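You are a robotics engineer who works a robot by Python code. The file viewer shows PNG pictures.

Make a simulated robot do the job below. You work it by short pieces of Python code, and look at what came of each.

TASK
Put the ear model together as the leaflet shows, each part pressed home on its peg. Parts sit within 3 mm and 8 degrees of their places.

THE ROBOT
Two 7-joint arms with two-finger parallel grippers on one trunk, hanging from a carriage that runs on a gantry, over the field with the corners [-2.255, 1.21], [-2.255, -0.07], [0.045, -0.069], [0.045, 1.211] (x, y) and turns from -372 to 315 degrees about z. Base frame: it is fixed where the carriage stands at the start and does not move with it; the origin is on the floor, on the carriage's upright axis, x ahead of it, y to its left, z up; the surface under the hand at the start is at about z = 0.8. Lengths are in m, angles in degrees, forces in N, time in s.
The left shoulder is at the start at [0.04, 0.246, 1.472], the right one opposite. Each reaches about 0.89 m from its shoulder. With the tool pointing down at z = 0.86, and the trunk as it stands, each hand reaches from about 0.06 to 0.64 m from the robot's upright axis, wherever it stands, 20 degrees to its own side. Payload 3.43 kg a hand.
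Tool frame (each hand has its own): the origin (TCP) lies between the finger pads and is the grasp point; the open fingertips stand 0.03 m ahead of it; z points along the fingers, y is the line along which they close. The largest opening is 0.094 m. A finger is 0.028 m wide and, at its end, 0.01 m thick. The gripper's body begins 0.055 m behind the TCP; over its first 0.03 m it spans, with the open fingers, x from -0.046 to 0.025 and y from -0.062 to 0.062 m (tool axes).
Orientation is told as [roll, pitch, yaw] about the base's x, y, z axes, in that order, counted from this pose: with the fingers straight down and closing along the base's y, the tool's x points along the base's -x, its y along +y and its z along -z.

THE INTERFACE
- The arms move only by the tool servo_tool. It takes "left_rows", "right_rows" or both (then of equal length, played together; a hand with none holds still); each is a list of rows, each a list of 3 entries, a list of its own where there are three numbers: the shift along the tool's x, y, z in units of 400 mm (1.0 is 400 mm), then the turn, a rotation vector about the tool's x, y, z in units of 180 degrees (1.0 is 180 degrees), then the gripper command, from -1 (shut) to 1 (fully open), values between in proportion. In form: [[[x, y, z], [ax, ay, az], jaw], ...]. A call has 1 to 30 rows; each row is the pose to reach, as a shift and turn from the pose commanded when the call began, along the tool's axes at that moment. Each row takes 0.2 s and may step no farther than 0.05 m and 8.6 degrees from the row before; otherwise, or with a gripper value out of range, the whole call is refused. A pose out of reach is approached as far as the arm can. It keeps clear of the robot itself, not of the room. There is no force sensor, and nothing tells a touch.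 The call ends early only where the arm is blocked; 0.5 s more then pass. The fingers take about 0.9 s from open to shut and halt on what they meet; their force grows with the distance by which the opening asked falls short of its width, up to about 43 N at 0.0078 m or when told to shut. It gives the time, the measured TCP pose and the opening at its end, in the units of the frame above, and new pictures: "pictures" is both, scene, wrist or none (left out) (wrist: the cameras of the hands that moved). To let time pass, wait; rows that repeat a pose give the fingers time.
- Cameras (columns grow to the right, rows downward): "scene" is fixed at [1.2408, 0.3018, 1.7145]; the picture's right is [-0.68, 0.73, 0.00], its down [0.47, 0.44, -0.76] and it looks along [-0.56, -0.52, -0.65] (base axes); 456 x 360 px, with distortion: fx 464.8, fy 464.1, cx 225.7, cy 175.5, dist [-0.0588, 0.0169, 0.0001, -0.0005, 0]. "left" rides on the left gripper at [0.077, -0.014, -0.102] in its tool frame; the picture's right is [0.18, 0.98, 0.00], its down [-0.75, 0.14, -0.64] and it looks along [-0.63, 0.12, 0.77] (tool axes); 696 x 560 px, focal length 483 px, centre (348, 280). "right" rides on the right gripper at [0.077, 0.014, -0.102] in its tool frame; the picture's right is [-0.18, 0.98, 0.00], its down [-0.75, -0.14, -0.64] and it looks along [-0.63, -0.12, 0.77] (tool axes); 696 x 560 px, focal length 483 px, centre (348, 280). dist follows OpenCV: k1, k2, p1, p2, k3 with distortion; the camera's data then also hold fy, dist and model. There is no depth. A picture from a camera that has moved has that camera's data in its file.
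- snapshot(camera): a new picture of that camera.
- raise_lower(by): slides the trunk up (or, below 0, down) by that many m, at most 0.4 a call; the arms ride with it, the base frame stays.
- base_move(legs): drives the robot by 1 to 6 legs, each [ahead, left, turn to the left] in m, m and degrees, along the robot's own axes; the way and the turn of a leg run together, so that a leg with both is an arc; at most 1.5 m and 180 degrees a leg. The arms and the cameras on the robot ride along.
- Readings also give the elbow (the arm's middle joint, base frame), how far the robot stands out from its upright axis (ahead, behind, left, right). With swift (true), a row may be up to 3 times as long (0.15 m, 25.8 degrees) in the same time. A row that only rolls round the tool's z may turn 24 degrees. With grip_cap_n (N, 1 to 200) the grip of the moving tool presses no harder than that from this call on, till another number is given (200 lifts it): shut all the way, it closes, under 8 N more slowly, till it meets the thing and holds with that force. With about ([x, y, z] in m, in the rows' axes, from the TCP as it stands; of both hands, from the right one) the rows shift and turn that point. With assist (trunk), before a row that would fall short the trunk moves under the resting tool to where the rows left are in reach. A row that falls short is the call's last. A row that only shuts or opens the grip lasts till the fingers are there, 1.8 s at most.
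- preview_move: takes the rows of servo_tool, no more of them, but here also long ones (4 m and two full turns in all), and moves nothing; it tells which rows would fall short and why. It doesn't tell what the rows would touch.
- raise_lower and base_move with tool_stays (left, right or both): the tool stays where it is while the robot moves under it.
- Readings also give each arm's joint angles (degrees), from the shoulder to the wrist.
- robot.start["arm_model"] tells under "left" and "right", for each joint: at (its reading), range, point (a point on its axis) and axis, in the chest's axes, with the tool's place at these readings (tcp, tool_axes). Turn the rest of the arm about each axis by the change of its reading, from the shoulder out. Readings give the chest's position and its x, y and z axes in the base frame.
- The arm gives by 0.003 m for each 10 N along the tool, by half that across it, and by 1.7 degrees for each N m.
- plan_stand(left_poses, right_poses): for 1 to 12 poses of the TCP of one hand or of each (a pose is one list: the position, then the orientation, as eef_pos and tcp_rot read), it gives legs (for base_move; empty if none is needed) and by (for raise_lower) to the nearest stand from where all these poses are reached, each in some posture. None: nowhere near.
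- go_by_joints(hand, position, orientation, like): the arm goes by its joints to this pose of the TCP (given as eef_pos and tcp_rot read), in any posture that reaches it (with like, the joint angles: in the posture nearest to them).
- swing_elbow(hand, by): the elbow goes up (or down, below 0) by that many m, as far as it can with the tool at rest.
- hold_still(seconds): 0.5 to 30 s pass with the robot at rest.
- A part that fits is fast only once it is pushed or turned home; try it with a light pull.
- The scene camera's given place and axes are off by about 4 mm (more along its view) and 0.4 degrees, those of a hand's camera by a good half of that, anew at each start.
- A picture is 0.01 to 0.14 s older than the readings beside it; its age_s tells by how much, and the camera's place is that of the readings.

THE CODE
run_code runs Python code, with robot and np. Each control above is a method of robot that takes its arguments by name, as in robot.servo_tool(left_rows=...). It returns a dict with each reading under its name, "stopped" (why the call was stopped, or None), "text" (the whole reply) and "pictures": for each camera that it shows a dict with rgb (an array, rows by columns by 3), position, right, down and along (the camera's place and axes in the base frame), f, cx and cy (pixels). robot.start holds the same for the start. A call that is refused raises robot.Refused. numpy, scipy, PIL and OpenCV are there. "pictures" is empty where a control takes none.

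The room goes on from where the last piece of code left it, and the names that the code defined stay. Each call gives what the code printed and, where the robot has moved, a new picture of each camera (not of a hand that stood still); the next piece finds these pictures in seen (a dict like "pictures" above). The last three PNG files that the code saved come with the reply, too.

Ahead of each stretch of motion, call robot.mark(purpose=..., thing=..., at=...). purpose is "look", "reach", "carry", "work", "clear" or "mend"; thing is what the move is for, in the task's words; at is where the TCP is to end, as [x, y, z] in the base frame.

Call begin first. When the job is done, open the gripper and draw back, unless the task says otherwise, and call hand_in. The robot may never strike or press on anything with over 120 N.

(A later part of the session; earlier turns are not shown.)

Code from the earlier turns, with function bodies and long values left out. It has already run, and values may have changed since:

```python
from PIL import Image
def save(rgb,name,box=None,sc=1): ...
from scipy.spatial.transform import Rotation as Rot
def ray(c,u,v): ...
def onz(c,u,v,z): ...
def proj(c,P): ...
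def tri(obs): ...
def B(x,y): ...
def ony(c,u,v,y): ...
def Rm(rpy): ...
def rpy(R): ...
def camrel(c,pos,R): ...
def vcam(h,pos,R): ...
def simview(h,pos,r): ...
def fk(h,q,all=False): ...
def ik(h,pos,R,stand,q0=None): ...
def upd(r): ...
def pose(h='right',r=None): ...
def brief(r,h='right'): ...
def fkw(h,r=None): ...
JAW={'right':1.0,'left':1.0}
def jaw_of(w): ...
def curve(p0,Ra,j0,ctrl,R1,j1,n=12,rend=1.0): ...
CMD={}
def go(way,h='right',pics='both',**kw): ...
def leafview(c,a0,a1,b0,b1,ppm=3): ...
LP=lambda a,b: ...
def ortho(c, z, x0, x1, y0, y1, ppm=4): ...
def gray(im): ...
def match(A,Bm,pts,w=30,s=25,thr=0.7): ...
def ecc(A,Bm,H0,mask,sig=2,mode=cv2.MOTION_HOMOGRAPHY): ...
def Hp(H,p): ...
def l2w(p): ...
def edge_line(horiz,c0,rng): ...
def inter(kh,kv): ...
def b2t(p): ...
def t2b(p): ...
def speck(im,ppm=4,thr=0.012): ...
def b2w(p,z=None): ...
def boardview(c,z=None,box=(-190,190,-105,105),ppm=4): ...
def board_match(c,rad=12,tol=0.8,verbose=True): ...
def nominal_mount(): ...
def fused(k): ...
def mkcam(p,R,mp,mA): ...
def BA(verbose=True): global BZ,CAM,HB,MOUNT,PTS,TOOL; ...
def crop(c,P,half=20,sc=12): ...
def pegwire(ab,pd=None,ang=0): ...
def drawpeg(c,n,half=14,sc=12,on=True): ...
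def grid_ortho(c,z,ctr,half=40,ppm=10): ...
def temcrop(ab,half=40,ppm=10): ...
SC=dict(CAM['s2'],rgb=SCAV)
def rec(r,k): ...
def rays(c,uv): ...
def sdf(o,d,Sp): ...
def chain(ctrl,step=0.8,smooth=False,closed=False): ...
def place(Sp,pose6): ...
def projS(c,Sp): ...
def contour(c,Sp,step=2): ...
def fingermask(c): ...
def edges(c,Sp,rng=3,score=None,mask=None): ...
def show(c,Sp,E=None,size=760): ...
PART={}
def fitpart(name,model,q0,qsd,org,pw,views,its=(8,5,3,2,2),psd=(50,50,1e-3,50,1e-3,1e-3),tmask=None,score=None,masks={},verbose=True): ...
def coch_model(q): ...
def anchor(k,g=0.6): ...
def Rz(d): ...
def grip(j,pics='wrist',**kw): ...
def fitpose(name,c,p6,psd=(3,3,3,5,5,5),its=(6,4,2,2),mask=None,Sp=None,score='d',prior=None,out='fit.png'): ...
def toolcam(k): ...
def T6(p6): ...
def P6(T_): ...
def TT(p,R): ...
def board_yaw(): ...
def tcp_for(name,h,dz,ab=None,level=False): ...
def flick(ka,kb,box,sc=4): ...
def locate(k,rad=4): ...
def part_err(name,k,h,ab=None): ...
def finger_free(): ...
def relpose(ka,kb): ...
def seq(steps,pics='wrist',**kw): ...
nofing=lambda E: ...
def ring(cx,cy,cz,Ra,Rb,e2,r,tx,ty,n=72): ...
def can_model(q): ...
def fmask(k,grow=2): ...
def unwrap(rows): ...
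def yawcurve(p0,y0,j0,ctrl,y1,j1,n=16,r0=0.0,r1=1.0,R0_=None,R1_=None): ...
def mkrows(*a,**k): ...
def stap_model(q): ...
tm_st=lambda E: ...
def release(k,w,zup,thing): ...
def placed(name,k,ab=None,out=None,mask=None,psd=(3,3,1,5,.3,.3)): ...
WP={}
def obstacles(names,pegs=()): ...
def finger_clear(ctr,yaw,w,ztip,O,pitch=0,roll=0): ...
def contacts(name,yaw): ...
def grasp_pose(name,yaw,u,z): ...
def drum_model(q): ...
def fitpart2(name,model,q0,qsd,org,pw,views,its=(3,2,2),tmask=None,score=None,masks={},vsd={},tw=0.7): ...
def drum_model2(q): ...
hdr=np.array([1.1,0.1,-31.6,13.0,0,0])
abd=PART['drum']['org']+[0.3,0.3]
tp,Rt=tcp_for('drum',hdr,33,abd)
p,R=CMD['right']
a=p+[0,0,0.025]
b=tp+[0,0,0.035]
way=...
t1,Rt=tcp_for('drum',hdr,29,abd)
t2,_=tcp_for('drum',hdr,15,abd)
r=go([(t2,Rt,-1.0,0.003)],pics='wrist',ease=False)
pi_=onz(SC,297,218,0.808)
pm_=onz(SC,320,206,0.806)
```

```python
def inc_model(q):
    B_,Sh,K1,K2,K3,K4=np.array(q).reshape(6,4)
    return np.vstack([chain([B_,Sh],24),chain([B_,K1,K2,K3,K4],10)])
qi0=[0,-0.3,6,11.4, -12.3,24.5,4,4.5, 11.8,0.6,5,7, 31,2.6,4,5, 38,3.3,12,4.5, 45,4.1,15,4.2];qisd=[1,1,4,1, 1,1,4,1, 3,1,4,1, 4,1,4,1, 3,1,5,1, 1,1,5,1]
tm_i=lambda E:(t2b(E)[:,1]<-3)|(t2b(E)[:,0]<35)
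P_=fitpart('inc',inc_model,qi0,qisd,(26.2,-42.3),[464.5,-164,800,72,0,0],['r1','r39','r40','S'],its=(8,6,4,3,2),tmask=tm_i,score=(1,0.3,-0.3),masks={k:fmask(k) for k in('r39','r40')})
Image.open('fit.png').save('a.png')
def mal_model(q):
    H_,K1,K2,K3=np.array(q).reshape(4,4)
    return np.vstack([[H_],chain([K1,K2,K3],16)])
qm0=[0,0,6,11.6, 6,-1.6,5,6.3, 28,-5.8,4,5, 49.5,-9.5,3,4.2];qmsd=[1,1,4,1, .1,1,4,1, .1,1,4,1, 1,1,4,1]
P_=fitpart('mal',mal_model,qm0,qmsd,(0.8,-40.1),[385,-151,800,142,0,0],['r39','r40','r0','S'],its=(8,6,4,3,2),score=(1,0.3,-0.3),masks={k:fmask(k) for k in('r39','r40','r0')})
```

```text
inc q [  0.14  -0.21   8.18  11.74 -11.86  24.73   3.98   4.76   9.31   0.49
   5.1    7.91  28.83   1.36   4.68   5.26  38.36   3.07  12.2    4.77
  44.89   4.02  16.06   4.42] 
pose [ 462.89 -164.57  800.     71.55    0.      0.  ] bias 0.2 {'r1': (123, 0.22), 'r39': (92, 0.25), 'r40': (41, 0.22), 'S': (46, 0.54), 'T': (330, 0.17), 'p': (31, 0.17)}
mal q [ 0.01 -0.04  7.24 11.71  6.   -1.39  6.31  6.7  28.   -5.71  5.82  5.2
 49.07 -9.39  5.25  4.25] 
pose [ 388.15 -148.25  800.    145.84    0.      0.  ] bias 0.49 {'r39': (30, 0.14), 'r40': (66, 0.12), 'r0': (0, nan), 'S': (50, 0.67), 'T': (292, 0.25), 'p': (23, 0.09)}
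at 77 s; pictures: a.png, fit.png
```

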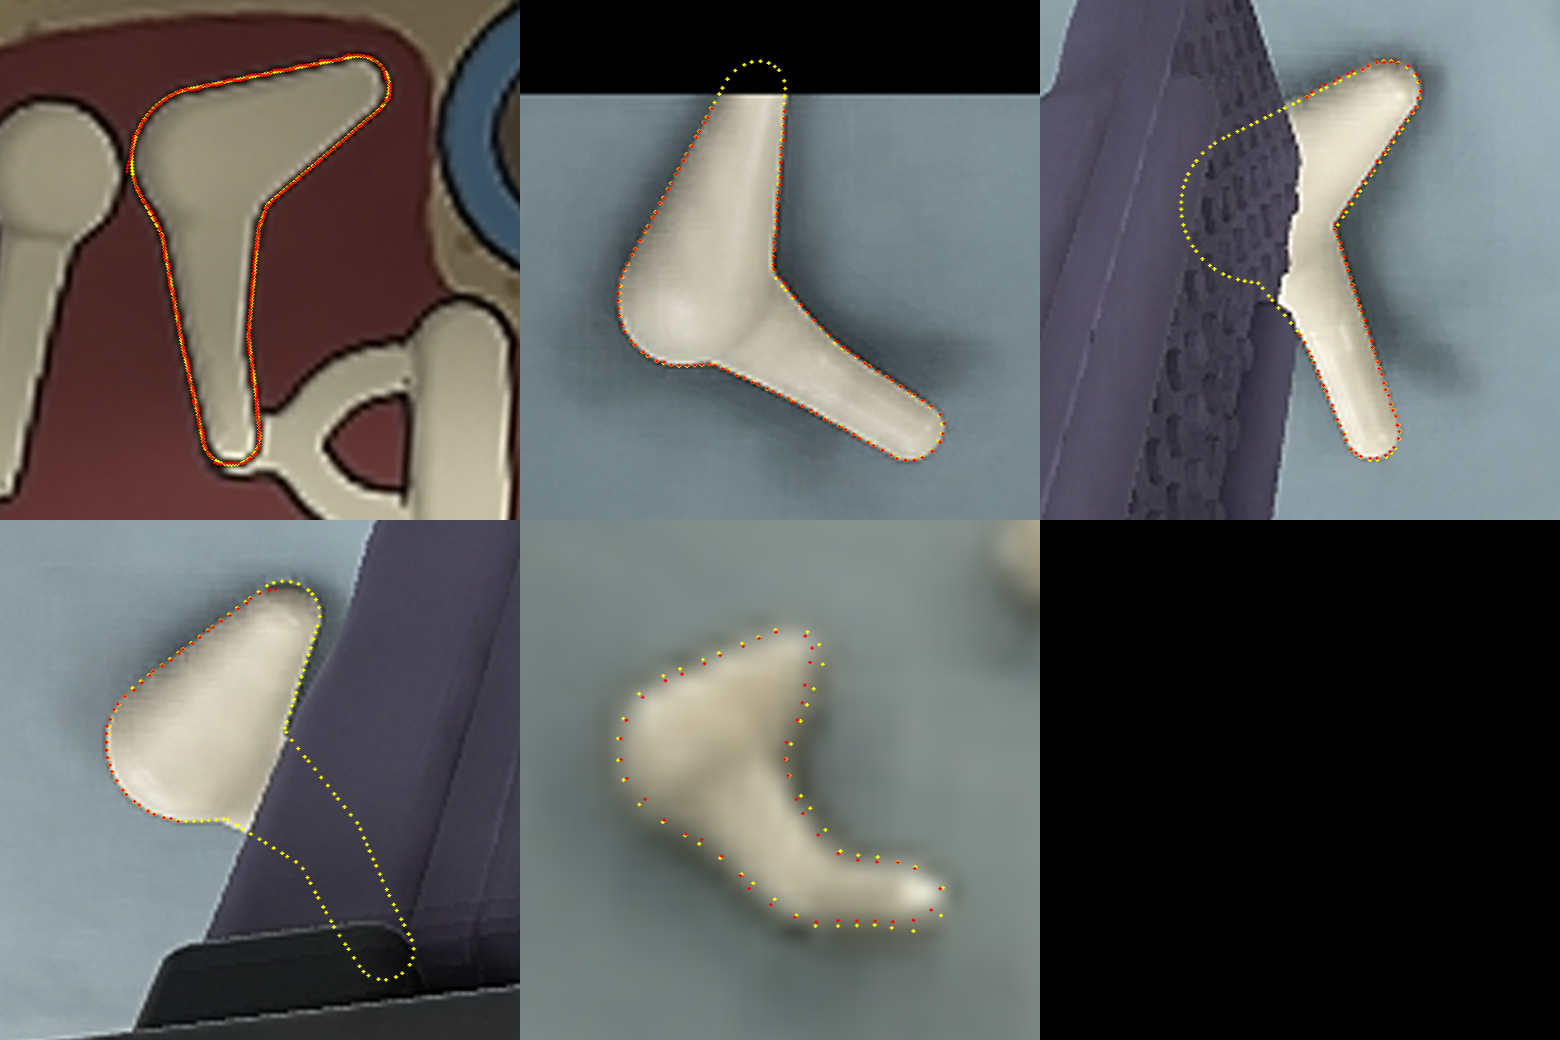

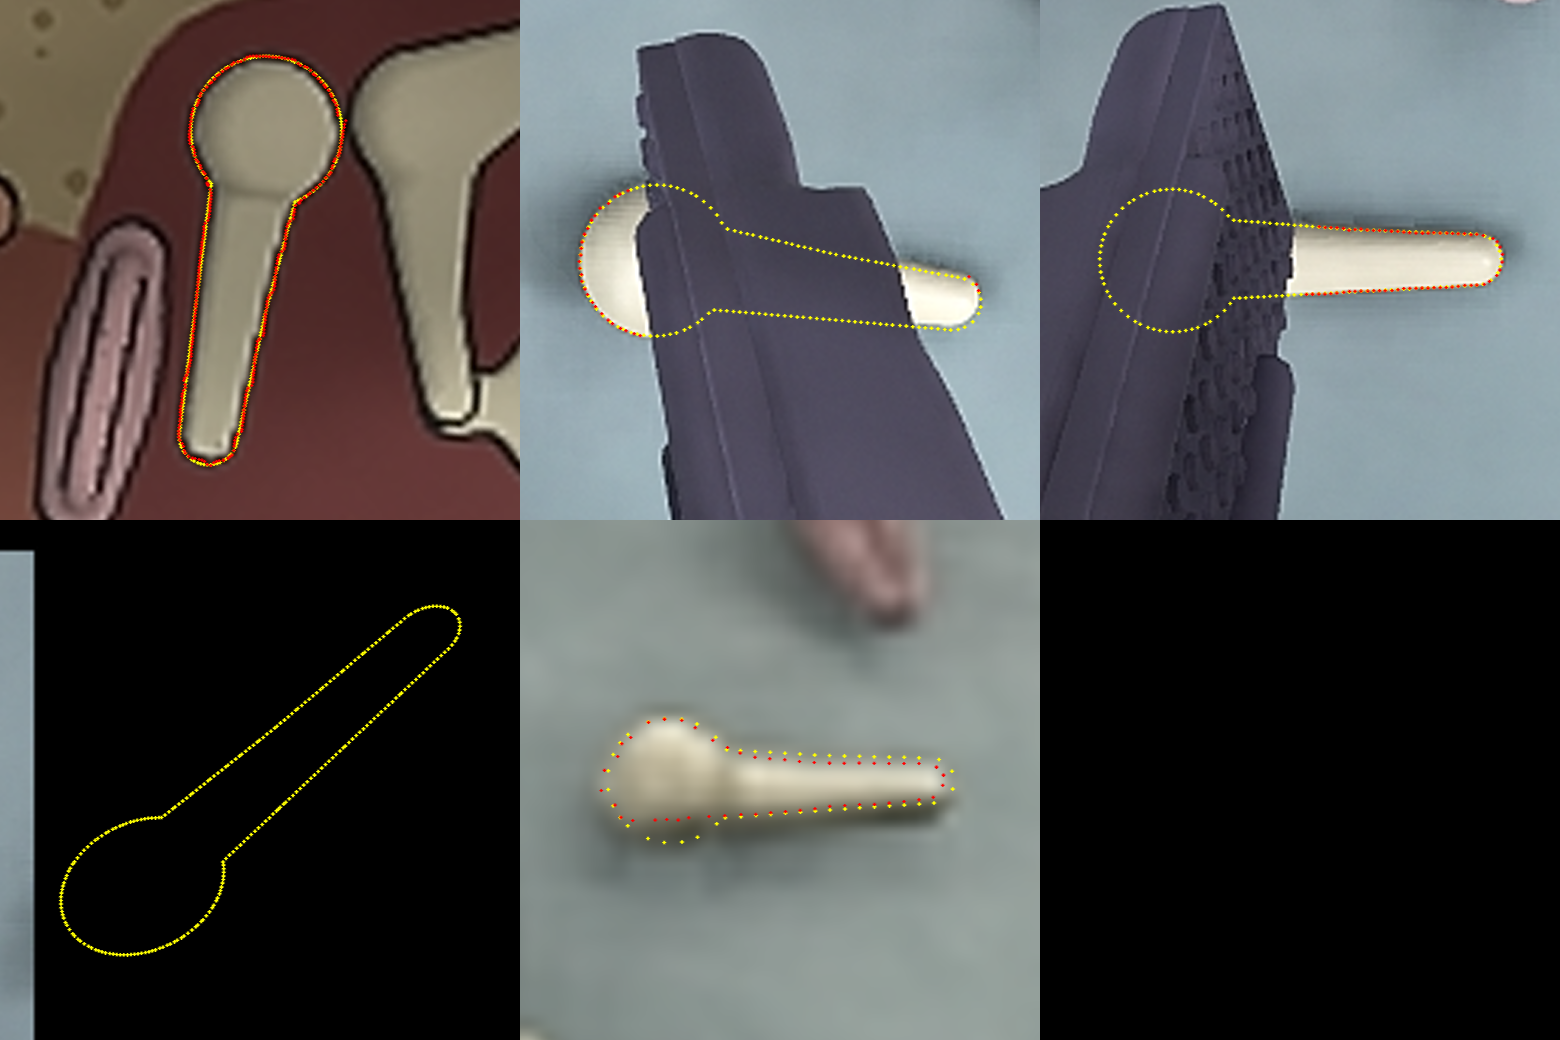

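```python
def Rg3(yaw,roll): return Rot.from_euler('xyz',[roll,0,yaw],degrees=True).as_matrix()
def eval_grasp(name,yaw,roll,du,dep,O,op=4):
    """du: pad centre from the mean of both contacts; dep: fingertips under the lower contact"""
    Sp=place(PART[name]['Sp'],np.array([PART[name]['org'][1],PART[name]['org'][0],0,0,0,0.]));R=Rg3(yaw,roll);L=Sp[:,:3]@R
    i,j=np.argmin(L[:,1]-Sp[:,3]),np.argmax(L[:,1]+Sp[:,3]);a=L[i]-[0,Sp[i,3],0];b=L[j]+[0,Sp[j,3],0];w=b[1]-a[1]
    cl=np.array([(a[0]+b[0])/2+du,(a[1]+b[1])/2,min(a[2],b[2])-dep]);ctr=R@cl
    low=min((R@(cl+[0,s_*(w/2+10+op/2),0]))[2] for s_ in(-1,1))
    ang=np.degrees(np.arctan(np.hypot(a[0]-b[0],a[2]-b[2])/w))
    return dict(ctr=ctr,w=w,ang=ang,ua=a[0]-cl[0],ub=b[0]-cl[0],za=a[2]-cl[2],zb=b[2]-cl[2],low=low,c0=finger_clear(ctr[:2],yaw,w,ctr[2],O,roll=roll),c1=finger_clear(ctr[:2],yaw,w+op,ctr[2],O,roll=roll))
fmt=lambda d:{k:(np.round(v,1).tolist() if not isinstance(v,dict) else v) for k,v in d.items()}
O=obstacles(['coch','can','stap','drum'],['mal'])
for yaw in(102,104,106):
    for roll in(-8,-10):
        print('inc',yaw,roll,fmt(eval_grasp('inc',yaw,roll,0,3.2,O)))
O2=obstacles(['coch','can','stap','drum','inc'])
for yaw in(79,82,85,88):
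    for du in(2,4,6):
        print('mal',yaw,du,fmt(eval_grasp('mal',yaw,0,du,2.8,O2)))
```

```text
inc 102 -8 {'ctr': [-25.2, 40.7, 4.4], 'w': 61.6, 'ang': 27.8, 'ua': -16.0, 'ub': 16.0, 'za': 8.0, 'zb': 3.2, 'low': -1.5, 'c0': {'stap': -2.6}, 'c1': {'stap': -2.7}}
inc 102 -10 {'ctr': [-25.1, 40.7, 5.4], 'w': 61.7, 'ang': 27.6, 'ua': -16.0, 'ub': 16.0, 'za': 6.2, 'zb': 3.2, 'low': -2.1, 'c0': {'stap': -0.8}, 'c1': {'stap': -0.8}}
inc 104 -8 {'ctr': [-22.8, 27.4, 7.6], 'w': 61.3, 'ang': 6.4, 'ua': -3.4, 'ub': 3.4, 'za': 4.8, 'zb': 3.2, 'low': 1.7, 'c0': {'stap': 2.3, 'peg_mal': 5.4}, 'c1': {'stap': 3.0, 'peg_mal': 6.7}}
inc 104 -10 {'ctr': [-22.7, 27.4, 8.3], 'w': 61.3, 'ang': 6.3, 'ua': -3.4, 'ub': 3.4, 'za': 3.2, 'zb': 3.2, 'low': 0.9, 'c0': {'stap': 3.9, 'peg_mal': 5.3}, 'c1': {'stap': 4.8, 'peg_mal': 6.6}}
inc 106 -8 {'ctr': [-22.7, 27.3, 7.6], 'w': 61.0, 'ang': 7.9, 'ua': -4.1, 'ub': 4.1, 'za': 4.9, 'zb': 3.2, 'low': 1.7, 'c0': {'stap': 2.2, 'peg_mal': 4.1}, 'c1': {'stap': 3.0, 'peg_mal': 5.4}}
inc 106 -10 {'ctr': [-22.7, 27.3, 8.3], 'w': 61.0, 'ang': 7.7, 'ua': -4.1, 'ub': 4.1, 'za': 3.3, 'zb': 3.2, 'low': 0.9, 'c0': {'stap': 3.8, 'peg_mal': 4.0}, 'c1': {'stap': 4.6, 'peg_mal': 5.3}}
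mal 79 2 {'ctr': [-18.8, -1.2, 2.4], 'w': 65.9, 'ang': 1.7, 'ua': -1.9, 'ub': -2.1, 'za': 2.8, 'zb': 4.8, 'low': 2.4, 'c0': {'drum': -2.0, 'inc': -2.1}, 'c1': {'drum': -1.7, 'inc': -1.0, 'tube': 7.4}}
mal 79 4 {'ctr': [-18.5, 0.7, 2.4], 'w': 65.9, 'ang': 1.7, 'ua': -3.9, 'ub': -4.1, 'za': 2.8, 'zb': 4.8, 'low': 2.4, 'c0': {'drum': -0.1, 'inc': -3.8}, 'c1': {'drum': 0.3, 'inc': -2.4, 'tube': 6.5}}
mal 79 6 {'ctr': [-18.1, 2.7, 2.4], 'w': 65.9, 'ang': 1.7, 'ua': -5.9, 'ub': -6.1, 'za': 2.8, 'zb': 4.8, 'low': 2.4, 'c0': {'drum': 1.9, 'inc': -5.3, 'tube': 7.8}, 'c1': {'drum': 2.2, 'inc': -3.7, 'tube': 5.8}}
mal 82 2 {'ctr': [-19.0, -1.4, 2.4], 'w': 65.8, 'ang': 2.7, 'ua': -3.2, 'ub': -0.8, 'za': 2.8, 'zb': 4.8, 'low': 2.4, 'c0': {'drum': -0.4, 'inc': -0.1}, 'c1': {'drum': 0.0, 'inc': 1.1, 'tube': 7.3}}
mal 82 4 {'ctr': [-18.7, 0.6, 2.4], 'w': 65.8, 'ang': 2.7, 'ua': -5.2, 'ub': -2.8, 'za': 2.8, 'zb': 4.8, 'low': 2.4, 'c0': {'drum': 1.5, 'inc': -1.7}, 'c1': {'drum': 1.9, 'inc': -0.4, 'tube': 6.8}}
mal 82 6 {'ctr': [-18.4, 2.5, 2.4], 'w': 65.8, 'ang': 2.7, 'ua': -7.2, 'ub': -4.8, 'za': 2.8, 'zb': 4.8, 'low': 2.4, 'c0': {'drum': 3.5, 'inc': -3.2}, 'c1': {'drum': 3.9, 'inc': -1.7, 'tube': 6.6}}
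mal 85 2 {'ctr': [-19.1, -1.6, 2.4], 'w': 65.6, 'ang': 4.7, 'ua': -4.5, 'ub': 0.5, 'za': 2.8, 'zb': 4.8, 'low': 2.4, 'c0': {'drum': 1.2, 'inc': 1.9}, 'c1': {'drum': 1.7, 'inc': 3.1, 'tube': 7.7}}
mal 85 4 {'ctr': [-18.9, 0.4, 2.4], 'w': 65.6, 'ang': 4.7, 'ua': -6.5, 'ub': -1.5, 'za': 2.8, 'zb': 4.8, 'low': 2.4, 'c0': {'drum': 3.1, 'inc': 0.3}, 'c1': {'drum': 3.6, 'inc': 1.6, 'tube': 7.7}}
mal 85 6 {'ctr': [-18.8, 2.4, 2.4], 'w': 65.6, 'ang': 4.7, 'ua': -8.5, 'ub': -3.5, 'za': 2.8, 'zb': 4.8, 'low': 2.4, 'c0': {'drum': 5.0, 'inc': -1.2}, 'c1': {'drum': 5.5, 'inc': 0.3, 'tube': 7.7}}
mal 88 2 {'ctr': [-19.2, -1.8, 2.4], 'w': 65.3, 'ang': 6.9, 'ua': -5.8, 'ub': 1.8, 'za': 2.8, 'zb': 4.8, 'low': 2.4, 'c0': {'drum': 2.7, 'inc': 3.9}, 'c1': {'drum': 3.4, 'inc': 5.1}}
mal 88 4 {'ctr': [-19.2, 0.2, 2.4], 'w': 65.3, 'ang': 6.9, 'ua': -7.8, 'ub': -0.2, 'za': 2.8, 'zb': 4.8, 'low': 2.4, 'c0': {'drum': 4.7, 'inc': 2.3}, 'c1': {'drum': 5.3, 'inc': 3.6}}
mal 88 6 {'ctr': [-19.1, 2.2, 2.4], 'w': 65.3, 'ang': 6.9, 'ua': -9.8, 'ub': -2.2, 'za': 2.8, 'zb': 4.8, 'low': 2.4, 'c0': {'drum': 6.6, 'inc': 0.8}, 'c1': {'drum': 7.2, 'inc': 2.3}}
at 77 s; pictures: none, as the robot has not moved
```

```python
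def grasp3(name,yaw,roll,du,dep,O):
    e=eval_grasp(name,yaw,roll,du,dep,O);print(fmt(e))
    p6=PART[name]['pose'];t=e['ctr']+Rg3(yaw,roll)@[0,0,29.7]-[PART[name]['org'][1],PART[name]['org'][0],0]
    return (p6[:3]+Rz(p6[3])@t)/1000,Rm([roll,0,yaw+p6[3]])
r=release('r45',0.025,0.886,'eardrum');c=rec(r,'r46');locate('r46')
PART['drum']['score']=(0.1,0.5,0.5);WP['drum']=placed('drum','r46',out='a.png')
g,Rg=grasp3('inc',103.5,-9,0,3.2,O);print(g,rpy(Rg))
hov=g+[0,0,0.06];up,R=CMD['right']
way=yawcurve(up,rpy(R)[2],JAW['right'],[up+[-0.01,0.02,0.04],hov+[0.02,-0.05,0.03],hov],rpy(Rg)[2],jaw_of(0.078),n=16)
way=[(p_,Rm([-9*max(0,(i+1)/8-1),0,rpy(R_)[2]]),j_) for i,(p_,R_,j_) in enumerate(way)]
print(robot.preview_move(right_rows=mkrows(up,R,way,JAW['right'],wmax=8.3))['text'])
```

```text
t 78.2 stop None [0.5763, -0.5047, 0.8871] [0.1, 0.0, -12.6] w 0.0249 q [-3.6, 54.5, -3.7, 59.2, -64.0, -25.9, 90.5] elb [0.3146, -0.5181, 1.2706] chest [0.0422, -0.0654, 1.4734]
rows 4 err mm [0.5 0.7 1.1]
fused [ 0.5762 -0.506   0.8871] [  0.1    0.06 -12.51] vs cmd [ 0.5 -0.7  1.1]
speckles 33 of 36 shift [-0.5 -0.3] rms 0.21
located [ 0.5767 -0.5055  0.887 ] [  0.11   0.07 -12.47] corr [ 0.49  0.52 -0.15  0.01  0.01  0.04] vs cmd [ 0.95 -0.14  0.98]
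drum pose [ 581.14 -508.07  806.23    0.16   -0.     -0.02] n 123 med mm 0.134
drum from the leaflet place [  4.58  -2.25 -13.97  -0.28  -0.    -0.02]
{'ctr': [-22.7, 27.4, 8.0], 'w': 61.3, 'ang': 5.9, 'ua': -3.2, 'ub': 3.2, 'za': 4.0, 'zb': 3.2, 'low': 1.3, 'c0': {'stap': 3.1, 'peg_mal': 5.7}, 'c1': {'stap': 3.9, 'peg_mal': 7.0}}
[ 0.4676 -0.1503  0.8373] [ -9.       0.     175.0484]
every row is in reach
at 78 s; pictures: scene, right, a.png
```

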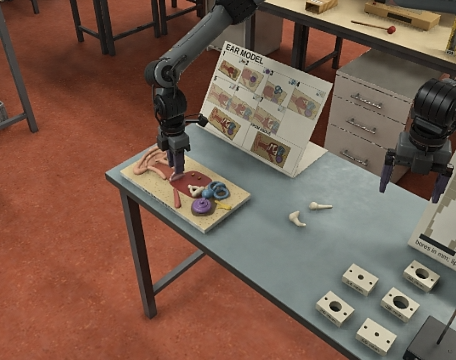

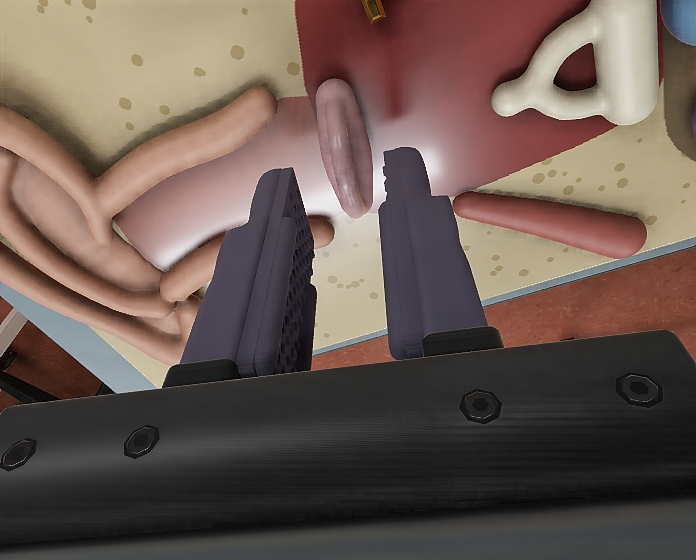

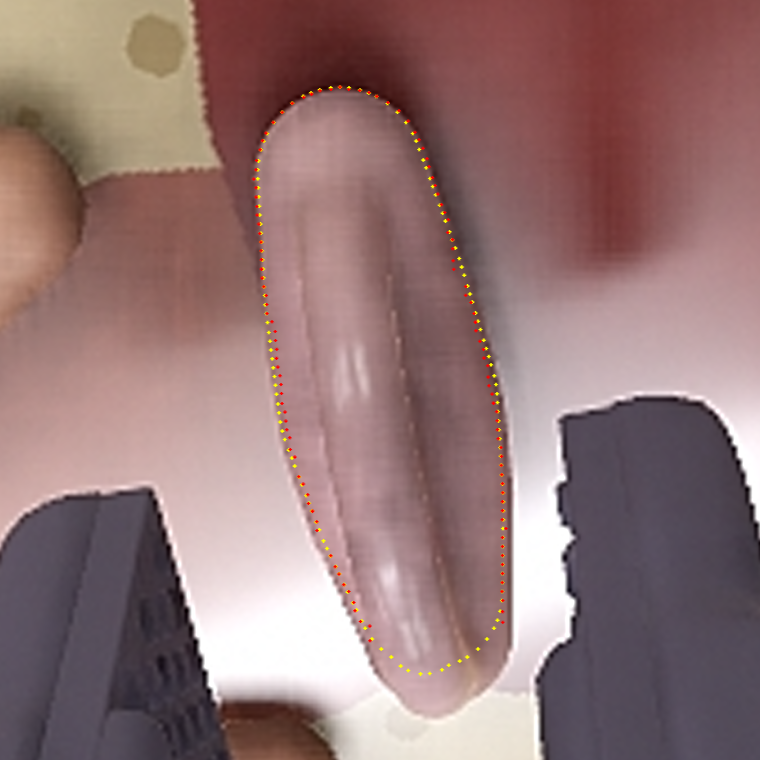

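```python
PART['drum']['score']=None;WP['drum']=placed('drum','r46',out='a.png',psd=(3,3,.3,5,.3,.3))
robot.mark(purpose='reach',thing='incus',at=list(map(float,g)))
r=go(way,wmax=8.3);c=rec(r,'r47')
P_=fitpart2('inc',inc_model,PART['inc']['q'],np.array(qisd)*0.7,(26.2,-42.3),PART['inc']['pose'],['r47','r1','r39','r40'],its=(6,4,3,2),tmask=tm_i,score=(1,0.3,-0.3),masks={k:fmask(k) for k in('r39','r40','r47')},vsd={k:0.12 for k in('r39','r40','r47','r1')})
```

```text
drum pose [ 578.17 -506.22  817.89    0.07    0.     -0.04] n 149 med mm 0.178
drum from the leaflet place [ 1.61 -0.4  -2.31 -0.37  0.   -0.04]
t 84.1 stop None [0.4672, -0.1502, 0.8974] [-8.7, -0.1, 174.9] w 0.0775 q [15.7, 48.4, -49.9, 97.6, -58.1, -37.4, -43.1] elb [0.36, -0.4522, 1.2457] chest [0.0422, -0.0654, 1.4734]
rows 24 err mm [-0.4  0.1  0.1]
fused [ 0.4677 -0.1509  0.8974] [ -8.72  -0.1  174.92] vs cmd [ 0.1 -0.6  0. ]
inc q [  0.13  -0.2    7.95  11.78 -11.8   24.66   4.31   4.79   7.78   0.47
   6.32   8.32  26.82   1.21   4.3    5.44  38.21   2.91  11.39   4.79
  44.79   4.09  16.44   4.48] 
pose [ 462.8  -164.82  800.     71.42    0.      0.  ] bias 0.18 {'r47': (203, 0.1), 'r1': (125, 0.13), 'r39': (91, 0.17), 'r40': (42, 0.14), 'T': (327, 0.17), 'p': (40, 0.05)} {'r47': array([-0.06, -0.41, -0.13]), 'r1': array([-0.02,  0.2 ,  0.16]), 'r39': array([-0.06, -0.16, -0.27]), 'r40': array([0.18, 0.28, 0.21])}
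at 84 s; pictures: scene, right, a.png, fit.png
```

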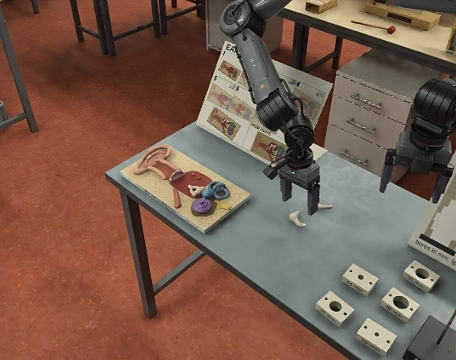

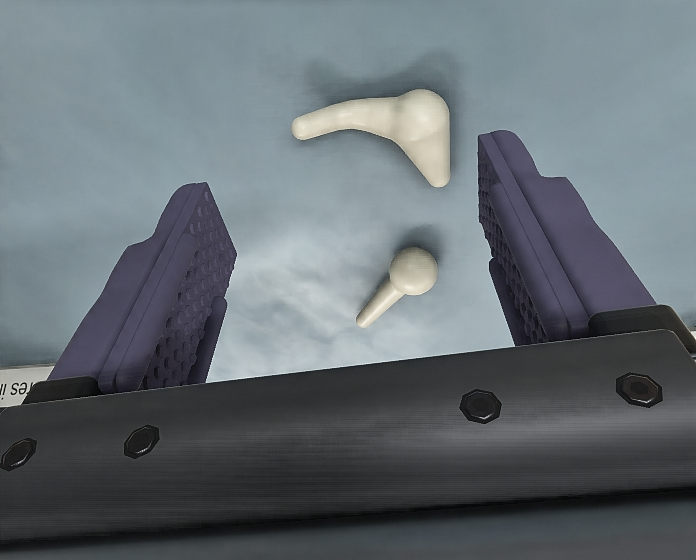

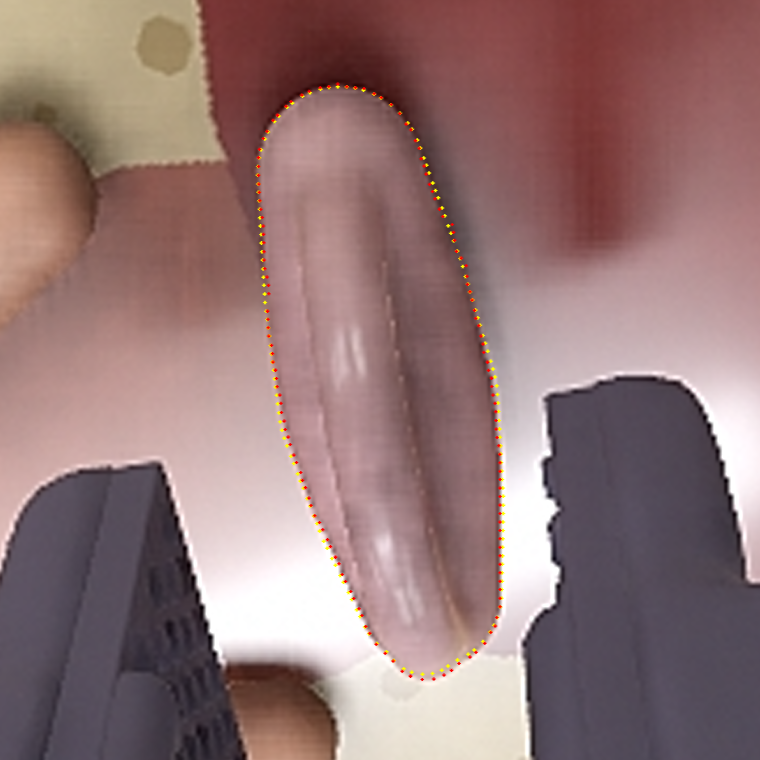

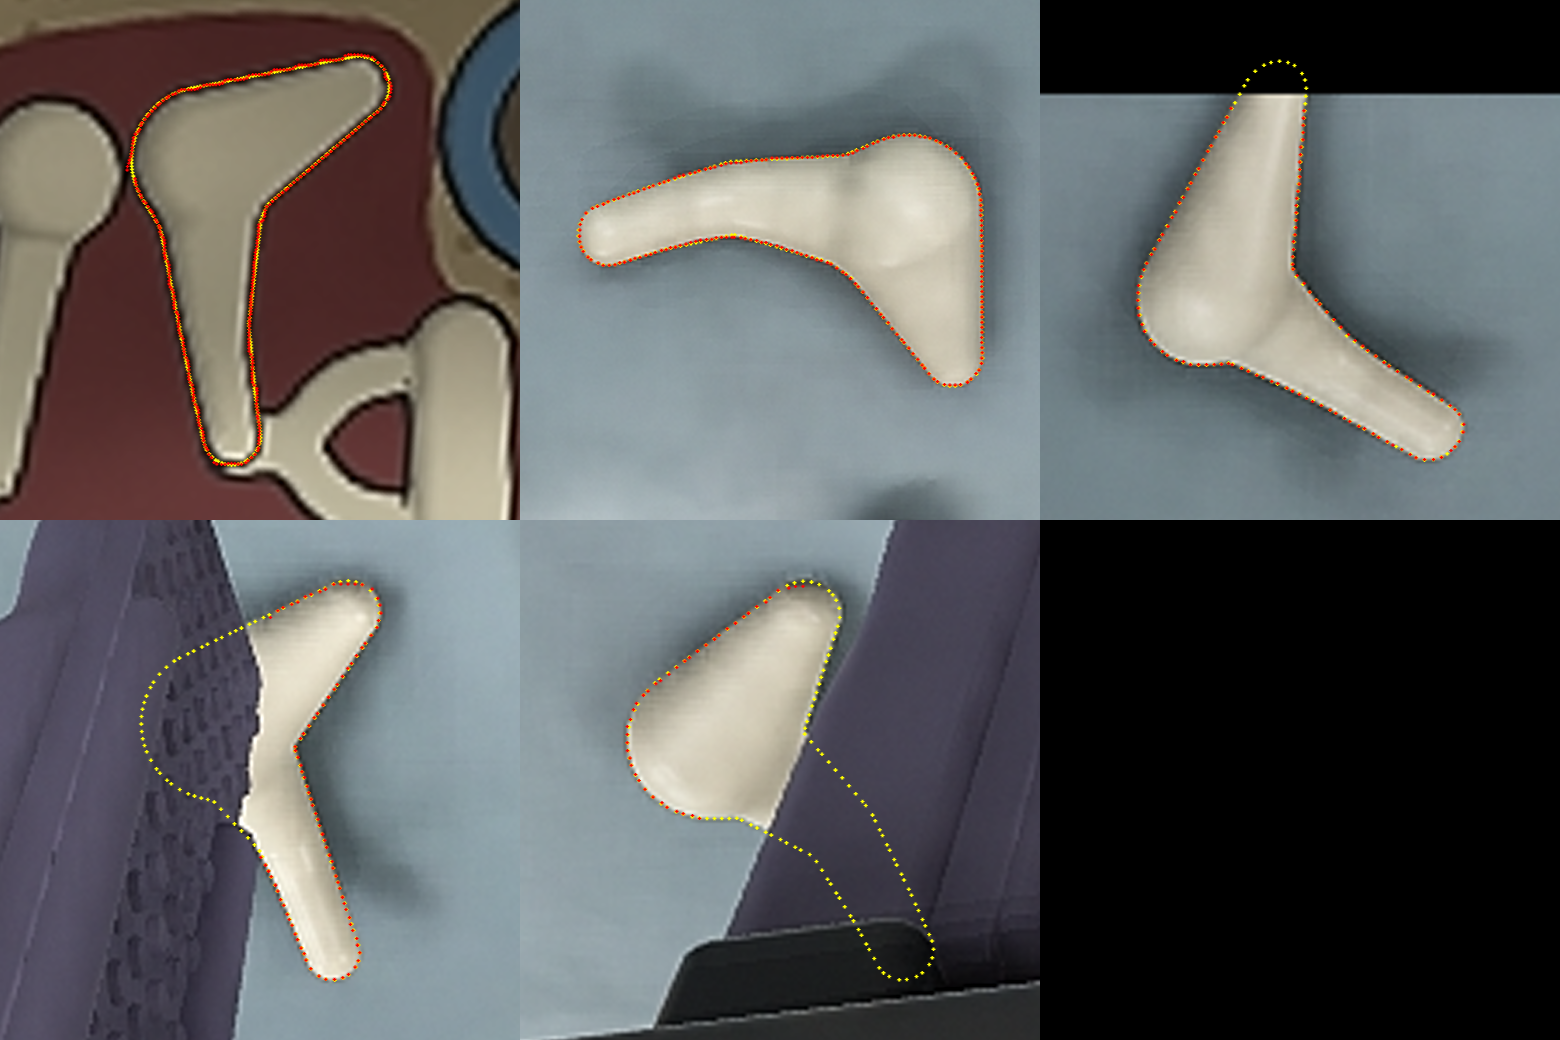

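```python
PART['inc']['pose']=PART['inc']['pv']['r47']*0.6+PART['inc']['pose']*0.4
g,Rg=grasp3('inc',103.5,-9,0,2.8,O);print(g,rpy(Rg))
anchor('r47',0.7)
r=go([(g+[0,0,0.028],Rg,jaw_of(0.069),0.03),(g,Rg,jaw_of(0.069),0.015)],pics='wrist')
c=rec(r,'r48')
h0=P6(np.linalg.inv(TT(*TOOL['r48']))@T6(PART['inc']['pose']));print(h0)
hh=fitpose('inc',toolcam('r48'),h0,psd=(3,3,.5,5,.1,.1),mask=fmask('r48'),its=(8,6,4,2,2))
Sp=place(PART['inc']['Sp'],hh);i,j=np.argmin(Sp[:,1]-Sp[:,3]),np.argmax((Sp[:,1]+Sp[:,3])*(abs(Sp[:,0])<14));print(Sp[i],Sp[j])
```

```text
{'ctr': [-22.8, 27.4, 8.1], 'w': 61.5, 'ang': 6.0, 'ua': -3.1, 'ub': 3.1, 'za': 4.2, 'zb': 2.8, 'low': 1.5, 'c0': {'stap': 3.3, 'peg_mal': 5.8}, 'c1': {'stap': 4.1, 'peg_mal': 7.1}}
[ 0.4674 -0.1508  0.8374] [ -9.       0.     174.9224]
t 85.3 stop None [0.4686, -0.1505, 0.8371] [-9.1, 0.2, 174.9] w 0.0686 q [14.6, 44.0, -53.5, 86.7, -47.0, -35.2, -53.9] elb [0.3516, -0.4357, 1.2249] chest [0.0423, -0.0653, 1.4734]
rows 4 err mm [ 1.2  0.3 -0.3]
fused [ 0.4676 -0.1507  0.8371] [ -9.11   0.18 174.92] vs cmd [ 0.2  0.1 -0.3]
[   3.6441   20.4115  -34.3888 -103.6687   -1.9662    8.8944]
inc pose [   3.53   20.65  -35.18 -103.81   -1.98    8.89] n 251 med mm 0.07
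[ -3.1125 -25.8759 -26.0047   4.4818] [  3.28    19.3125 -27.3463  11.7806]
at 85 s; pictures: scene, right, fit.png
```

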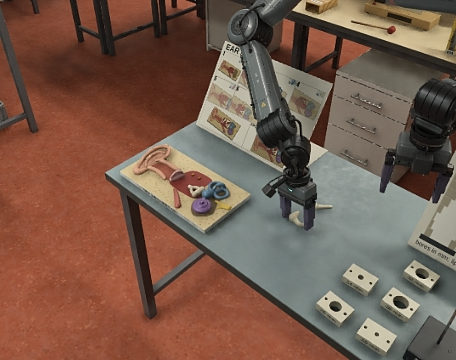

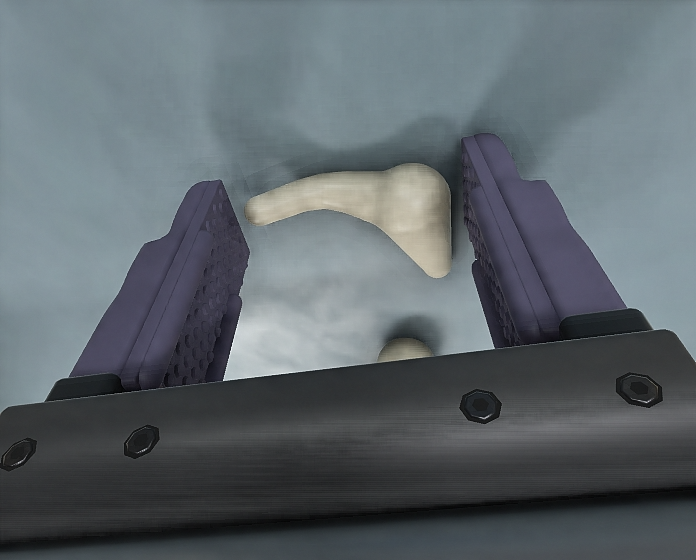

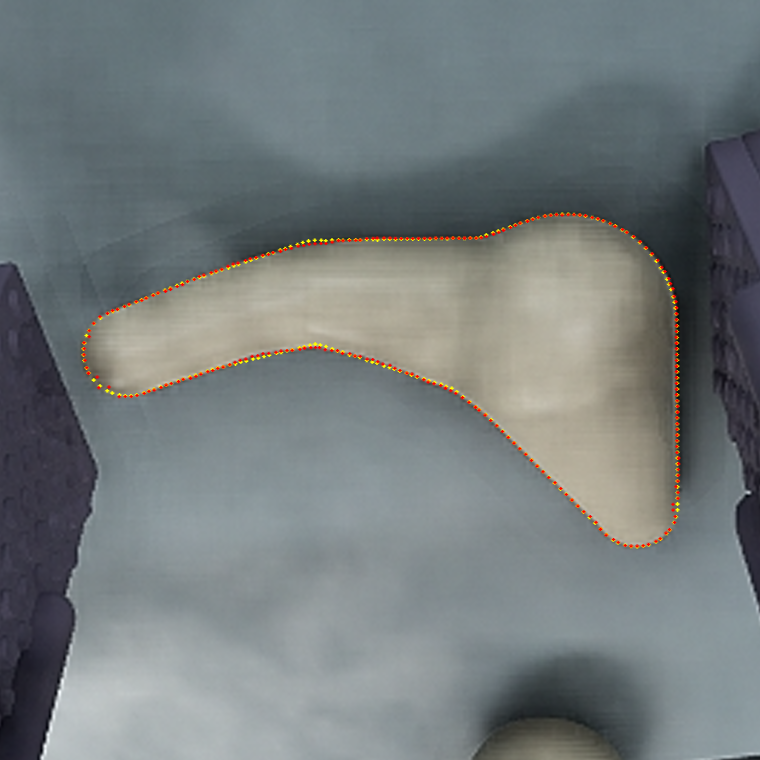

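```python
r=grip(-1.0);c=rec(r,'r49')
hi=fitpose('inc',toolcam('r49'),hh,psd=(3,3,.5,5,2,2),mask=fmask('r49'),its=(6,4,2,2));flick('r48','r49',(220,130,490,300),4)
```

```text
t 86.5 stop None [0.4663, -0.1503, 0.8377] [-9.1, 0.2, 174.9] w 0.0593 q [14.5, 44.1, -53.5, 86.9, -47.1, -35.3, -53.8] elb [0.3516, -0.4357, 1.2249] chest [0.0423, -0.0654, 1.4734]
fused [ 0.4665 -0.1509  0.8375] [ -9.07   0.17 174.93] vs cmd [-0.9 -0.   0.1]
inc pose [   3.36   20.42  -35.13 -103.94   -2.28    9.36] n 195 med mm 0.057
at 87 s; pictures: scene, right, fit.png, a.png
```

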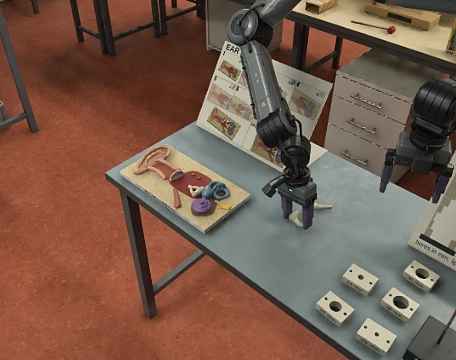

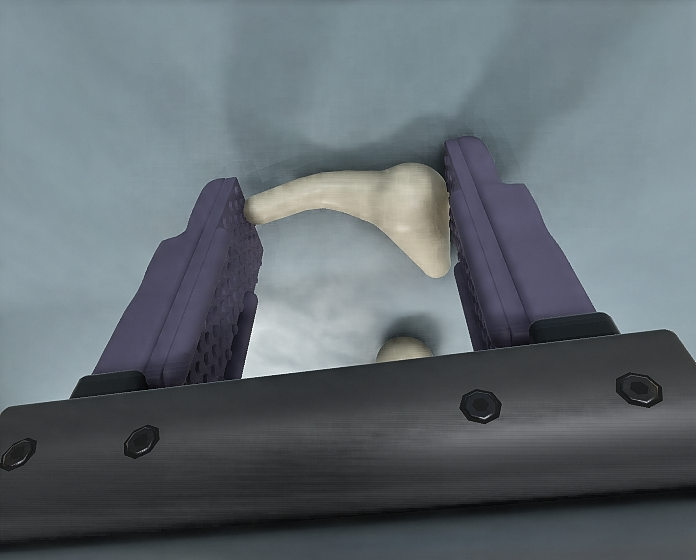

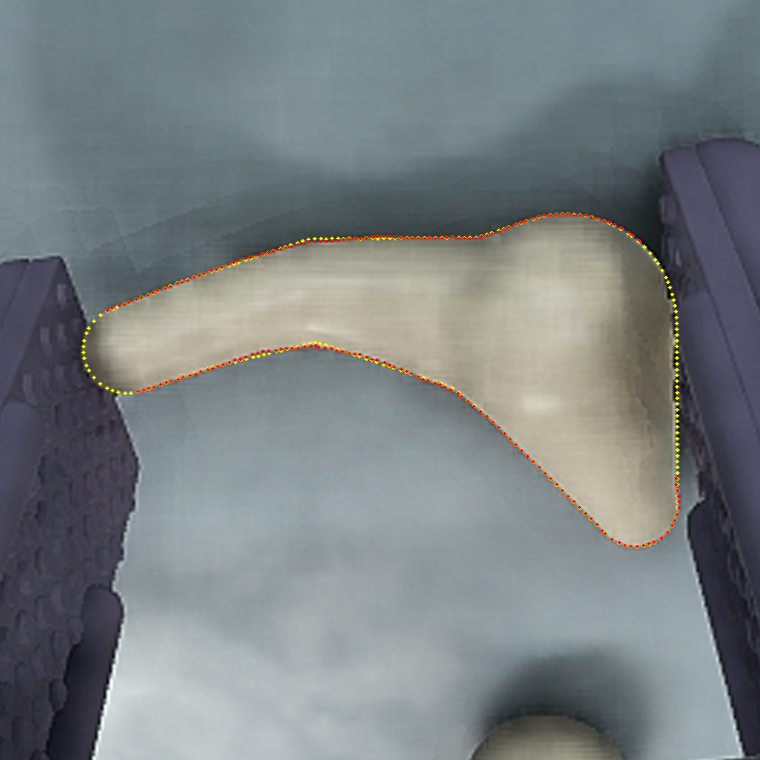

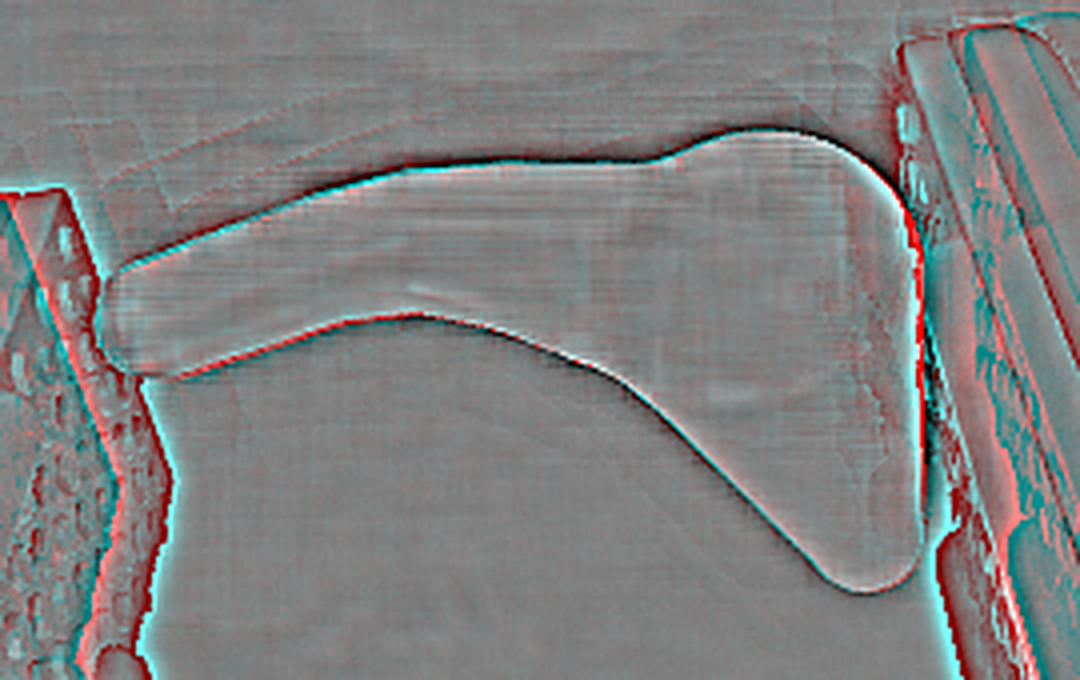

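```python
hin=np.array([3.4,20.4,-34.9,-103.95,-2.0,8.95]);abi=PART['inc']['org']+[0.45,0.3]
tp,Rt=tcp_for('inc',hin,33,abi);print(tp,rpy(Rt))
robot.mark(purpose='carry',thing='incus',at=[float(tp[0]),float(tp[1]),0.8575])
p,R=CMD['right'];a=p+[0,0,0.025];b=tp+[0,0,0.035]
way=[(a,R,-1.0,0.025)]+curve(a,R,-1,[a+[0,0,0.08],b+[0,0.02,0.04],b],Rt,-1,n=14)+[(tp,Rt,-1.0,0.015)]
r=go(way)
c=rec(r,'r50');locate('r50')
hh=fitpose('inc',toolcam('r50'),hin,psd=(3,3,.3,5,1,1),mask=fmask('r50'),its=(4,3,2,2),score=(0.1,0.5,0.5));part_err('inc','r50',hin,abi);flick('r49','r50',(220,130,490,300),4)
```

```text
[ 0.5493 -0.454   0.8707] [ -9.1666   0.2069 104.2137]
t 90.0 stop None [0.5499, -0.4539, 0.8706] [-9.4, 0.4, 104.5] w 0.0593 q [-7.0, 69.2, -35.1, 80.1, -35.5, -14.0, -2.0] elb [0.318, -0.5521, 1.3328] chest [0.0422, -0.0654, 1.4734]
rows 15 err mm [ 0.6  0.1 -0.1]
fused [ 0.5496 -0.4543  0.8703] [ -9.4    0.34 104.42] vs cmd [ 0.3 -0.3 -0.4]
speckles 32 of 35 shift [-1.4 -0.1] rms 0.17
located [ 0.5495 -0.4529  0.8699] [ -9.42   0.29 104.36] corr [-0.14  1.37 -0.39  0.05 -0.01 -0.06] vs cmd [ 0.2   1.09 -0.79]
inc pose [   2.99   20.26  -34.67 -103.7    -2.26    9.25] n 192 med mm 0.075
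inc off place: dx 0.37 dy 1.04 dz(above table rest) 32.14 yaw 0.15 roll -0.02 pitch -0.26
at 90 s; pictures: scene, right, fit.png, a.png
```

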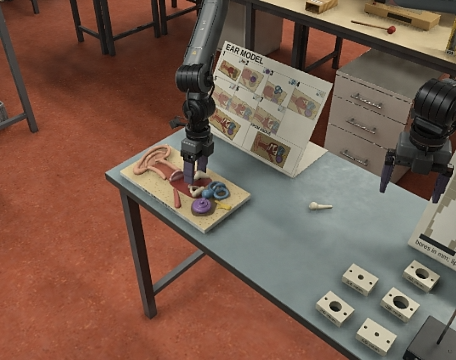

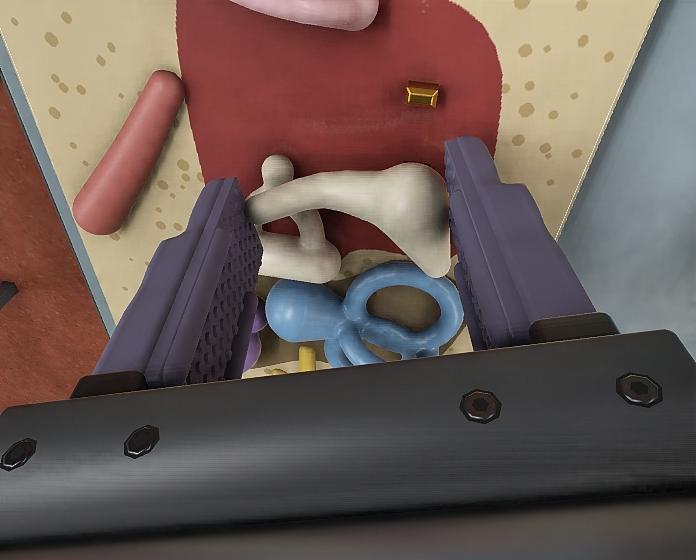

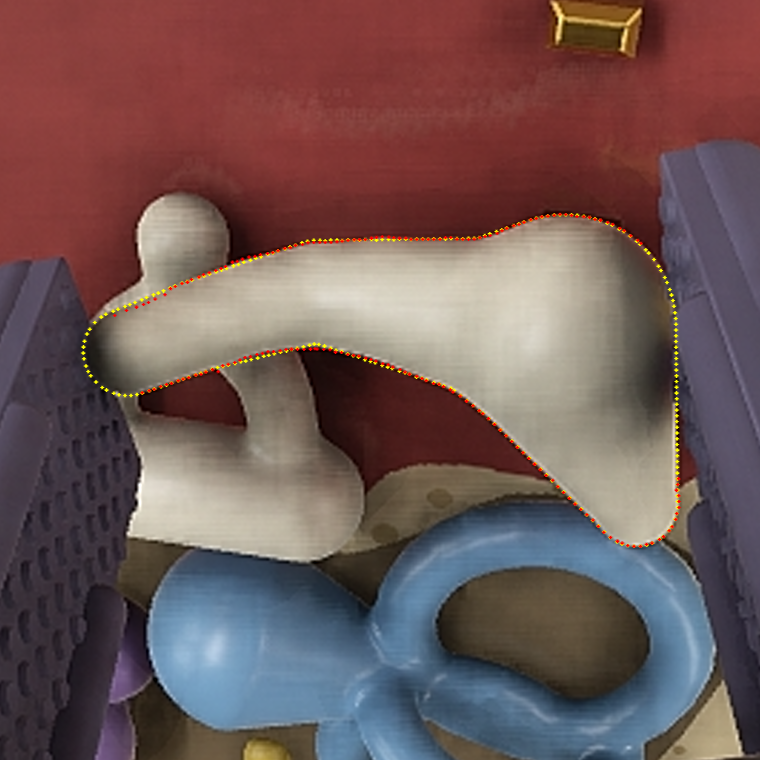

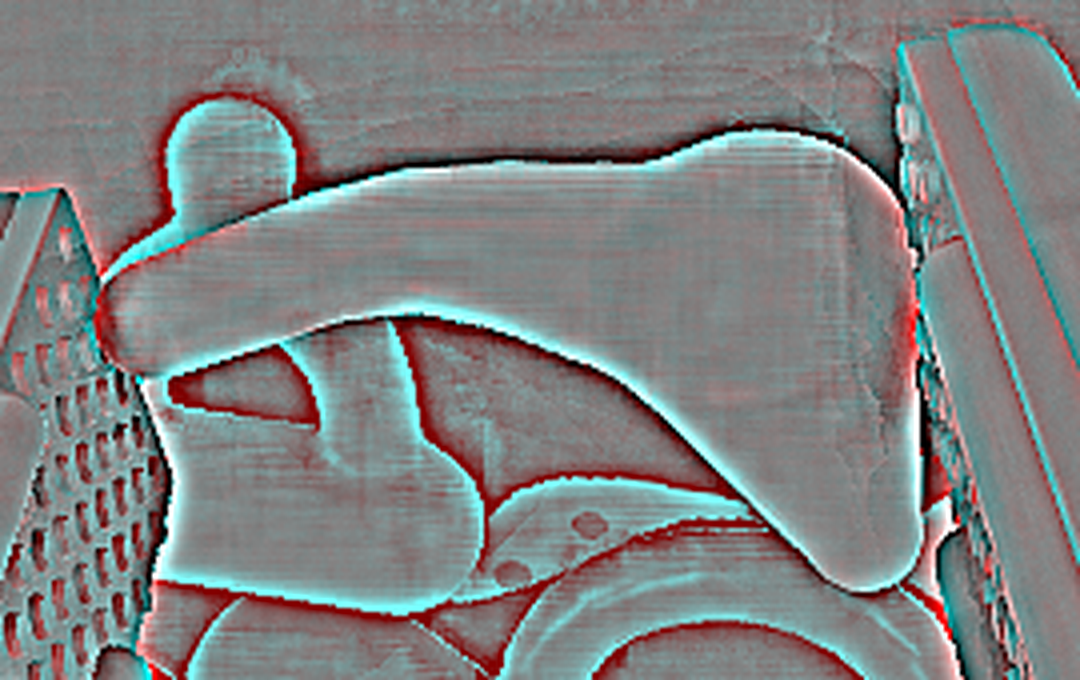

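```python
anchor('r50',0.7);hin[0]=3.25
robot.mark(purpose='work',thing='incus',at=[float(tp[0]),float(tp[1]),0.8575])
t1,Rt=tcp_for('inc',hin,29,abi);t2,_=tcp_for('inc',hin,23,abi)
r=go([(t1,Rt,-1.0,0.003),(t2,Rt,-1.0,0.003)],pics='wrist',ease=False)
c=rec(r,'r51');locate('r51')
part_err('inc','r51',hin,abi);flick('r50','r51',(220,130,490,300),4)
save(np.hstack([drawpeg(CAM[k],'mal',half=26,sc=9) for k in('r51','r45','r50')]),'b.png')
```

```text
t 91.1 stop None [0.5492, -0.4556, 0.8593] [-9.1, -0.2, 104.4] w 0.0593 q [-5.9, 67.4, -35.6, 77.5, -35.6, -13.2, -3.7] elb [0.3193, -0.5427, 1.3251] chest [0.0422, -0.0653, 1.4734]
rows 4 err mm [-0.  -1.7 -1.4]
fused [ 0.5493 -0.4545  0.8594] [ -9.14  -0.19 104.38] vs cmd [ 0.1 -0.7 -1.3]
speckles 34 of 40 shift [-0.4  0.1] rms 0.2
located [ 0.5494 -0.4542  0.8599] [ -9.16  -0.23 104.36] corr [ 0.05  0.27  0.56  0.04 -0.01 -0.02] vs cmd [ 0.17 -0.38 -0.79]
inc off place: dx 0.09 dy -0.14 dz(above table rest) 22.24 yaw 0.15 roll 0.42 pitch 0.11
at 91 s; pictures: scene, right, a.png, b.png
```

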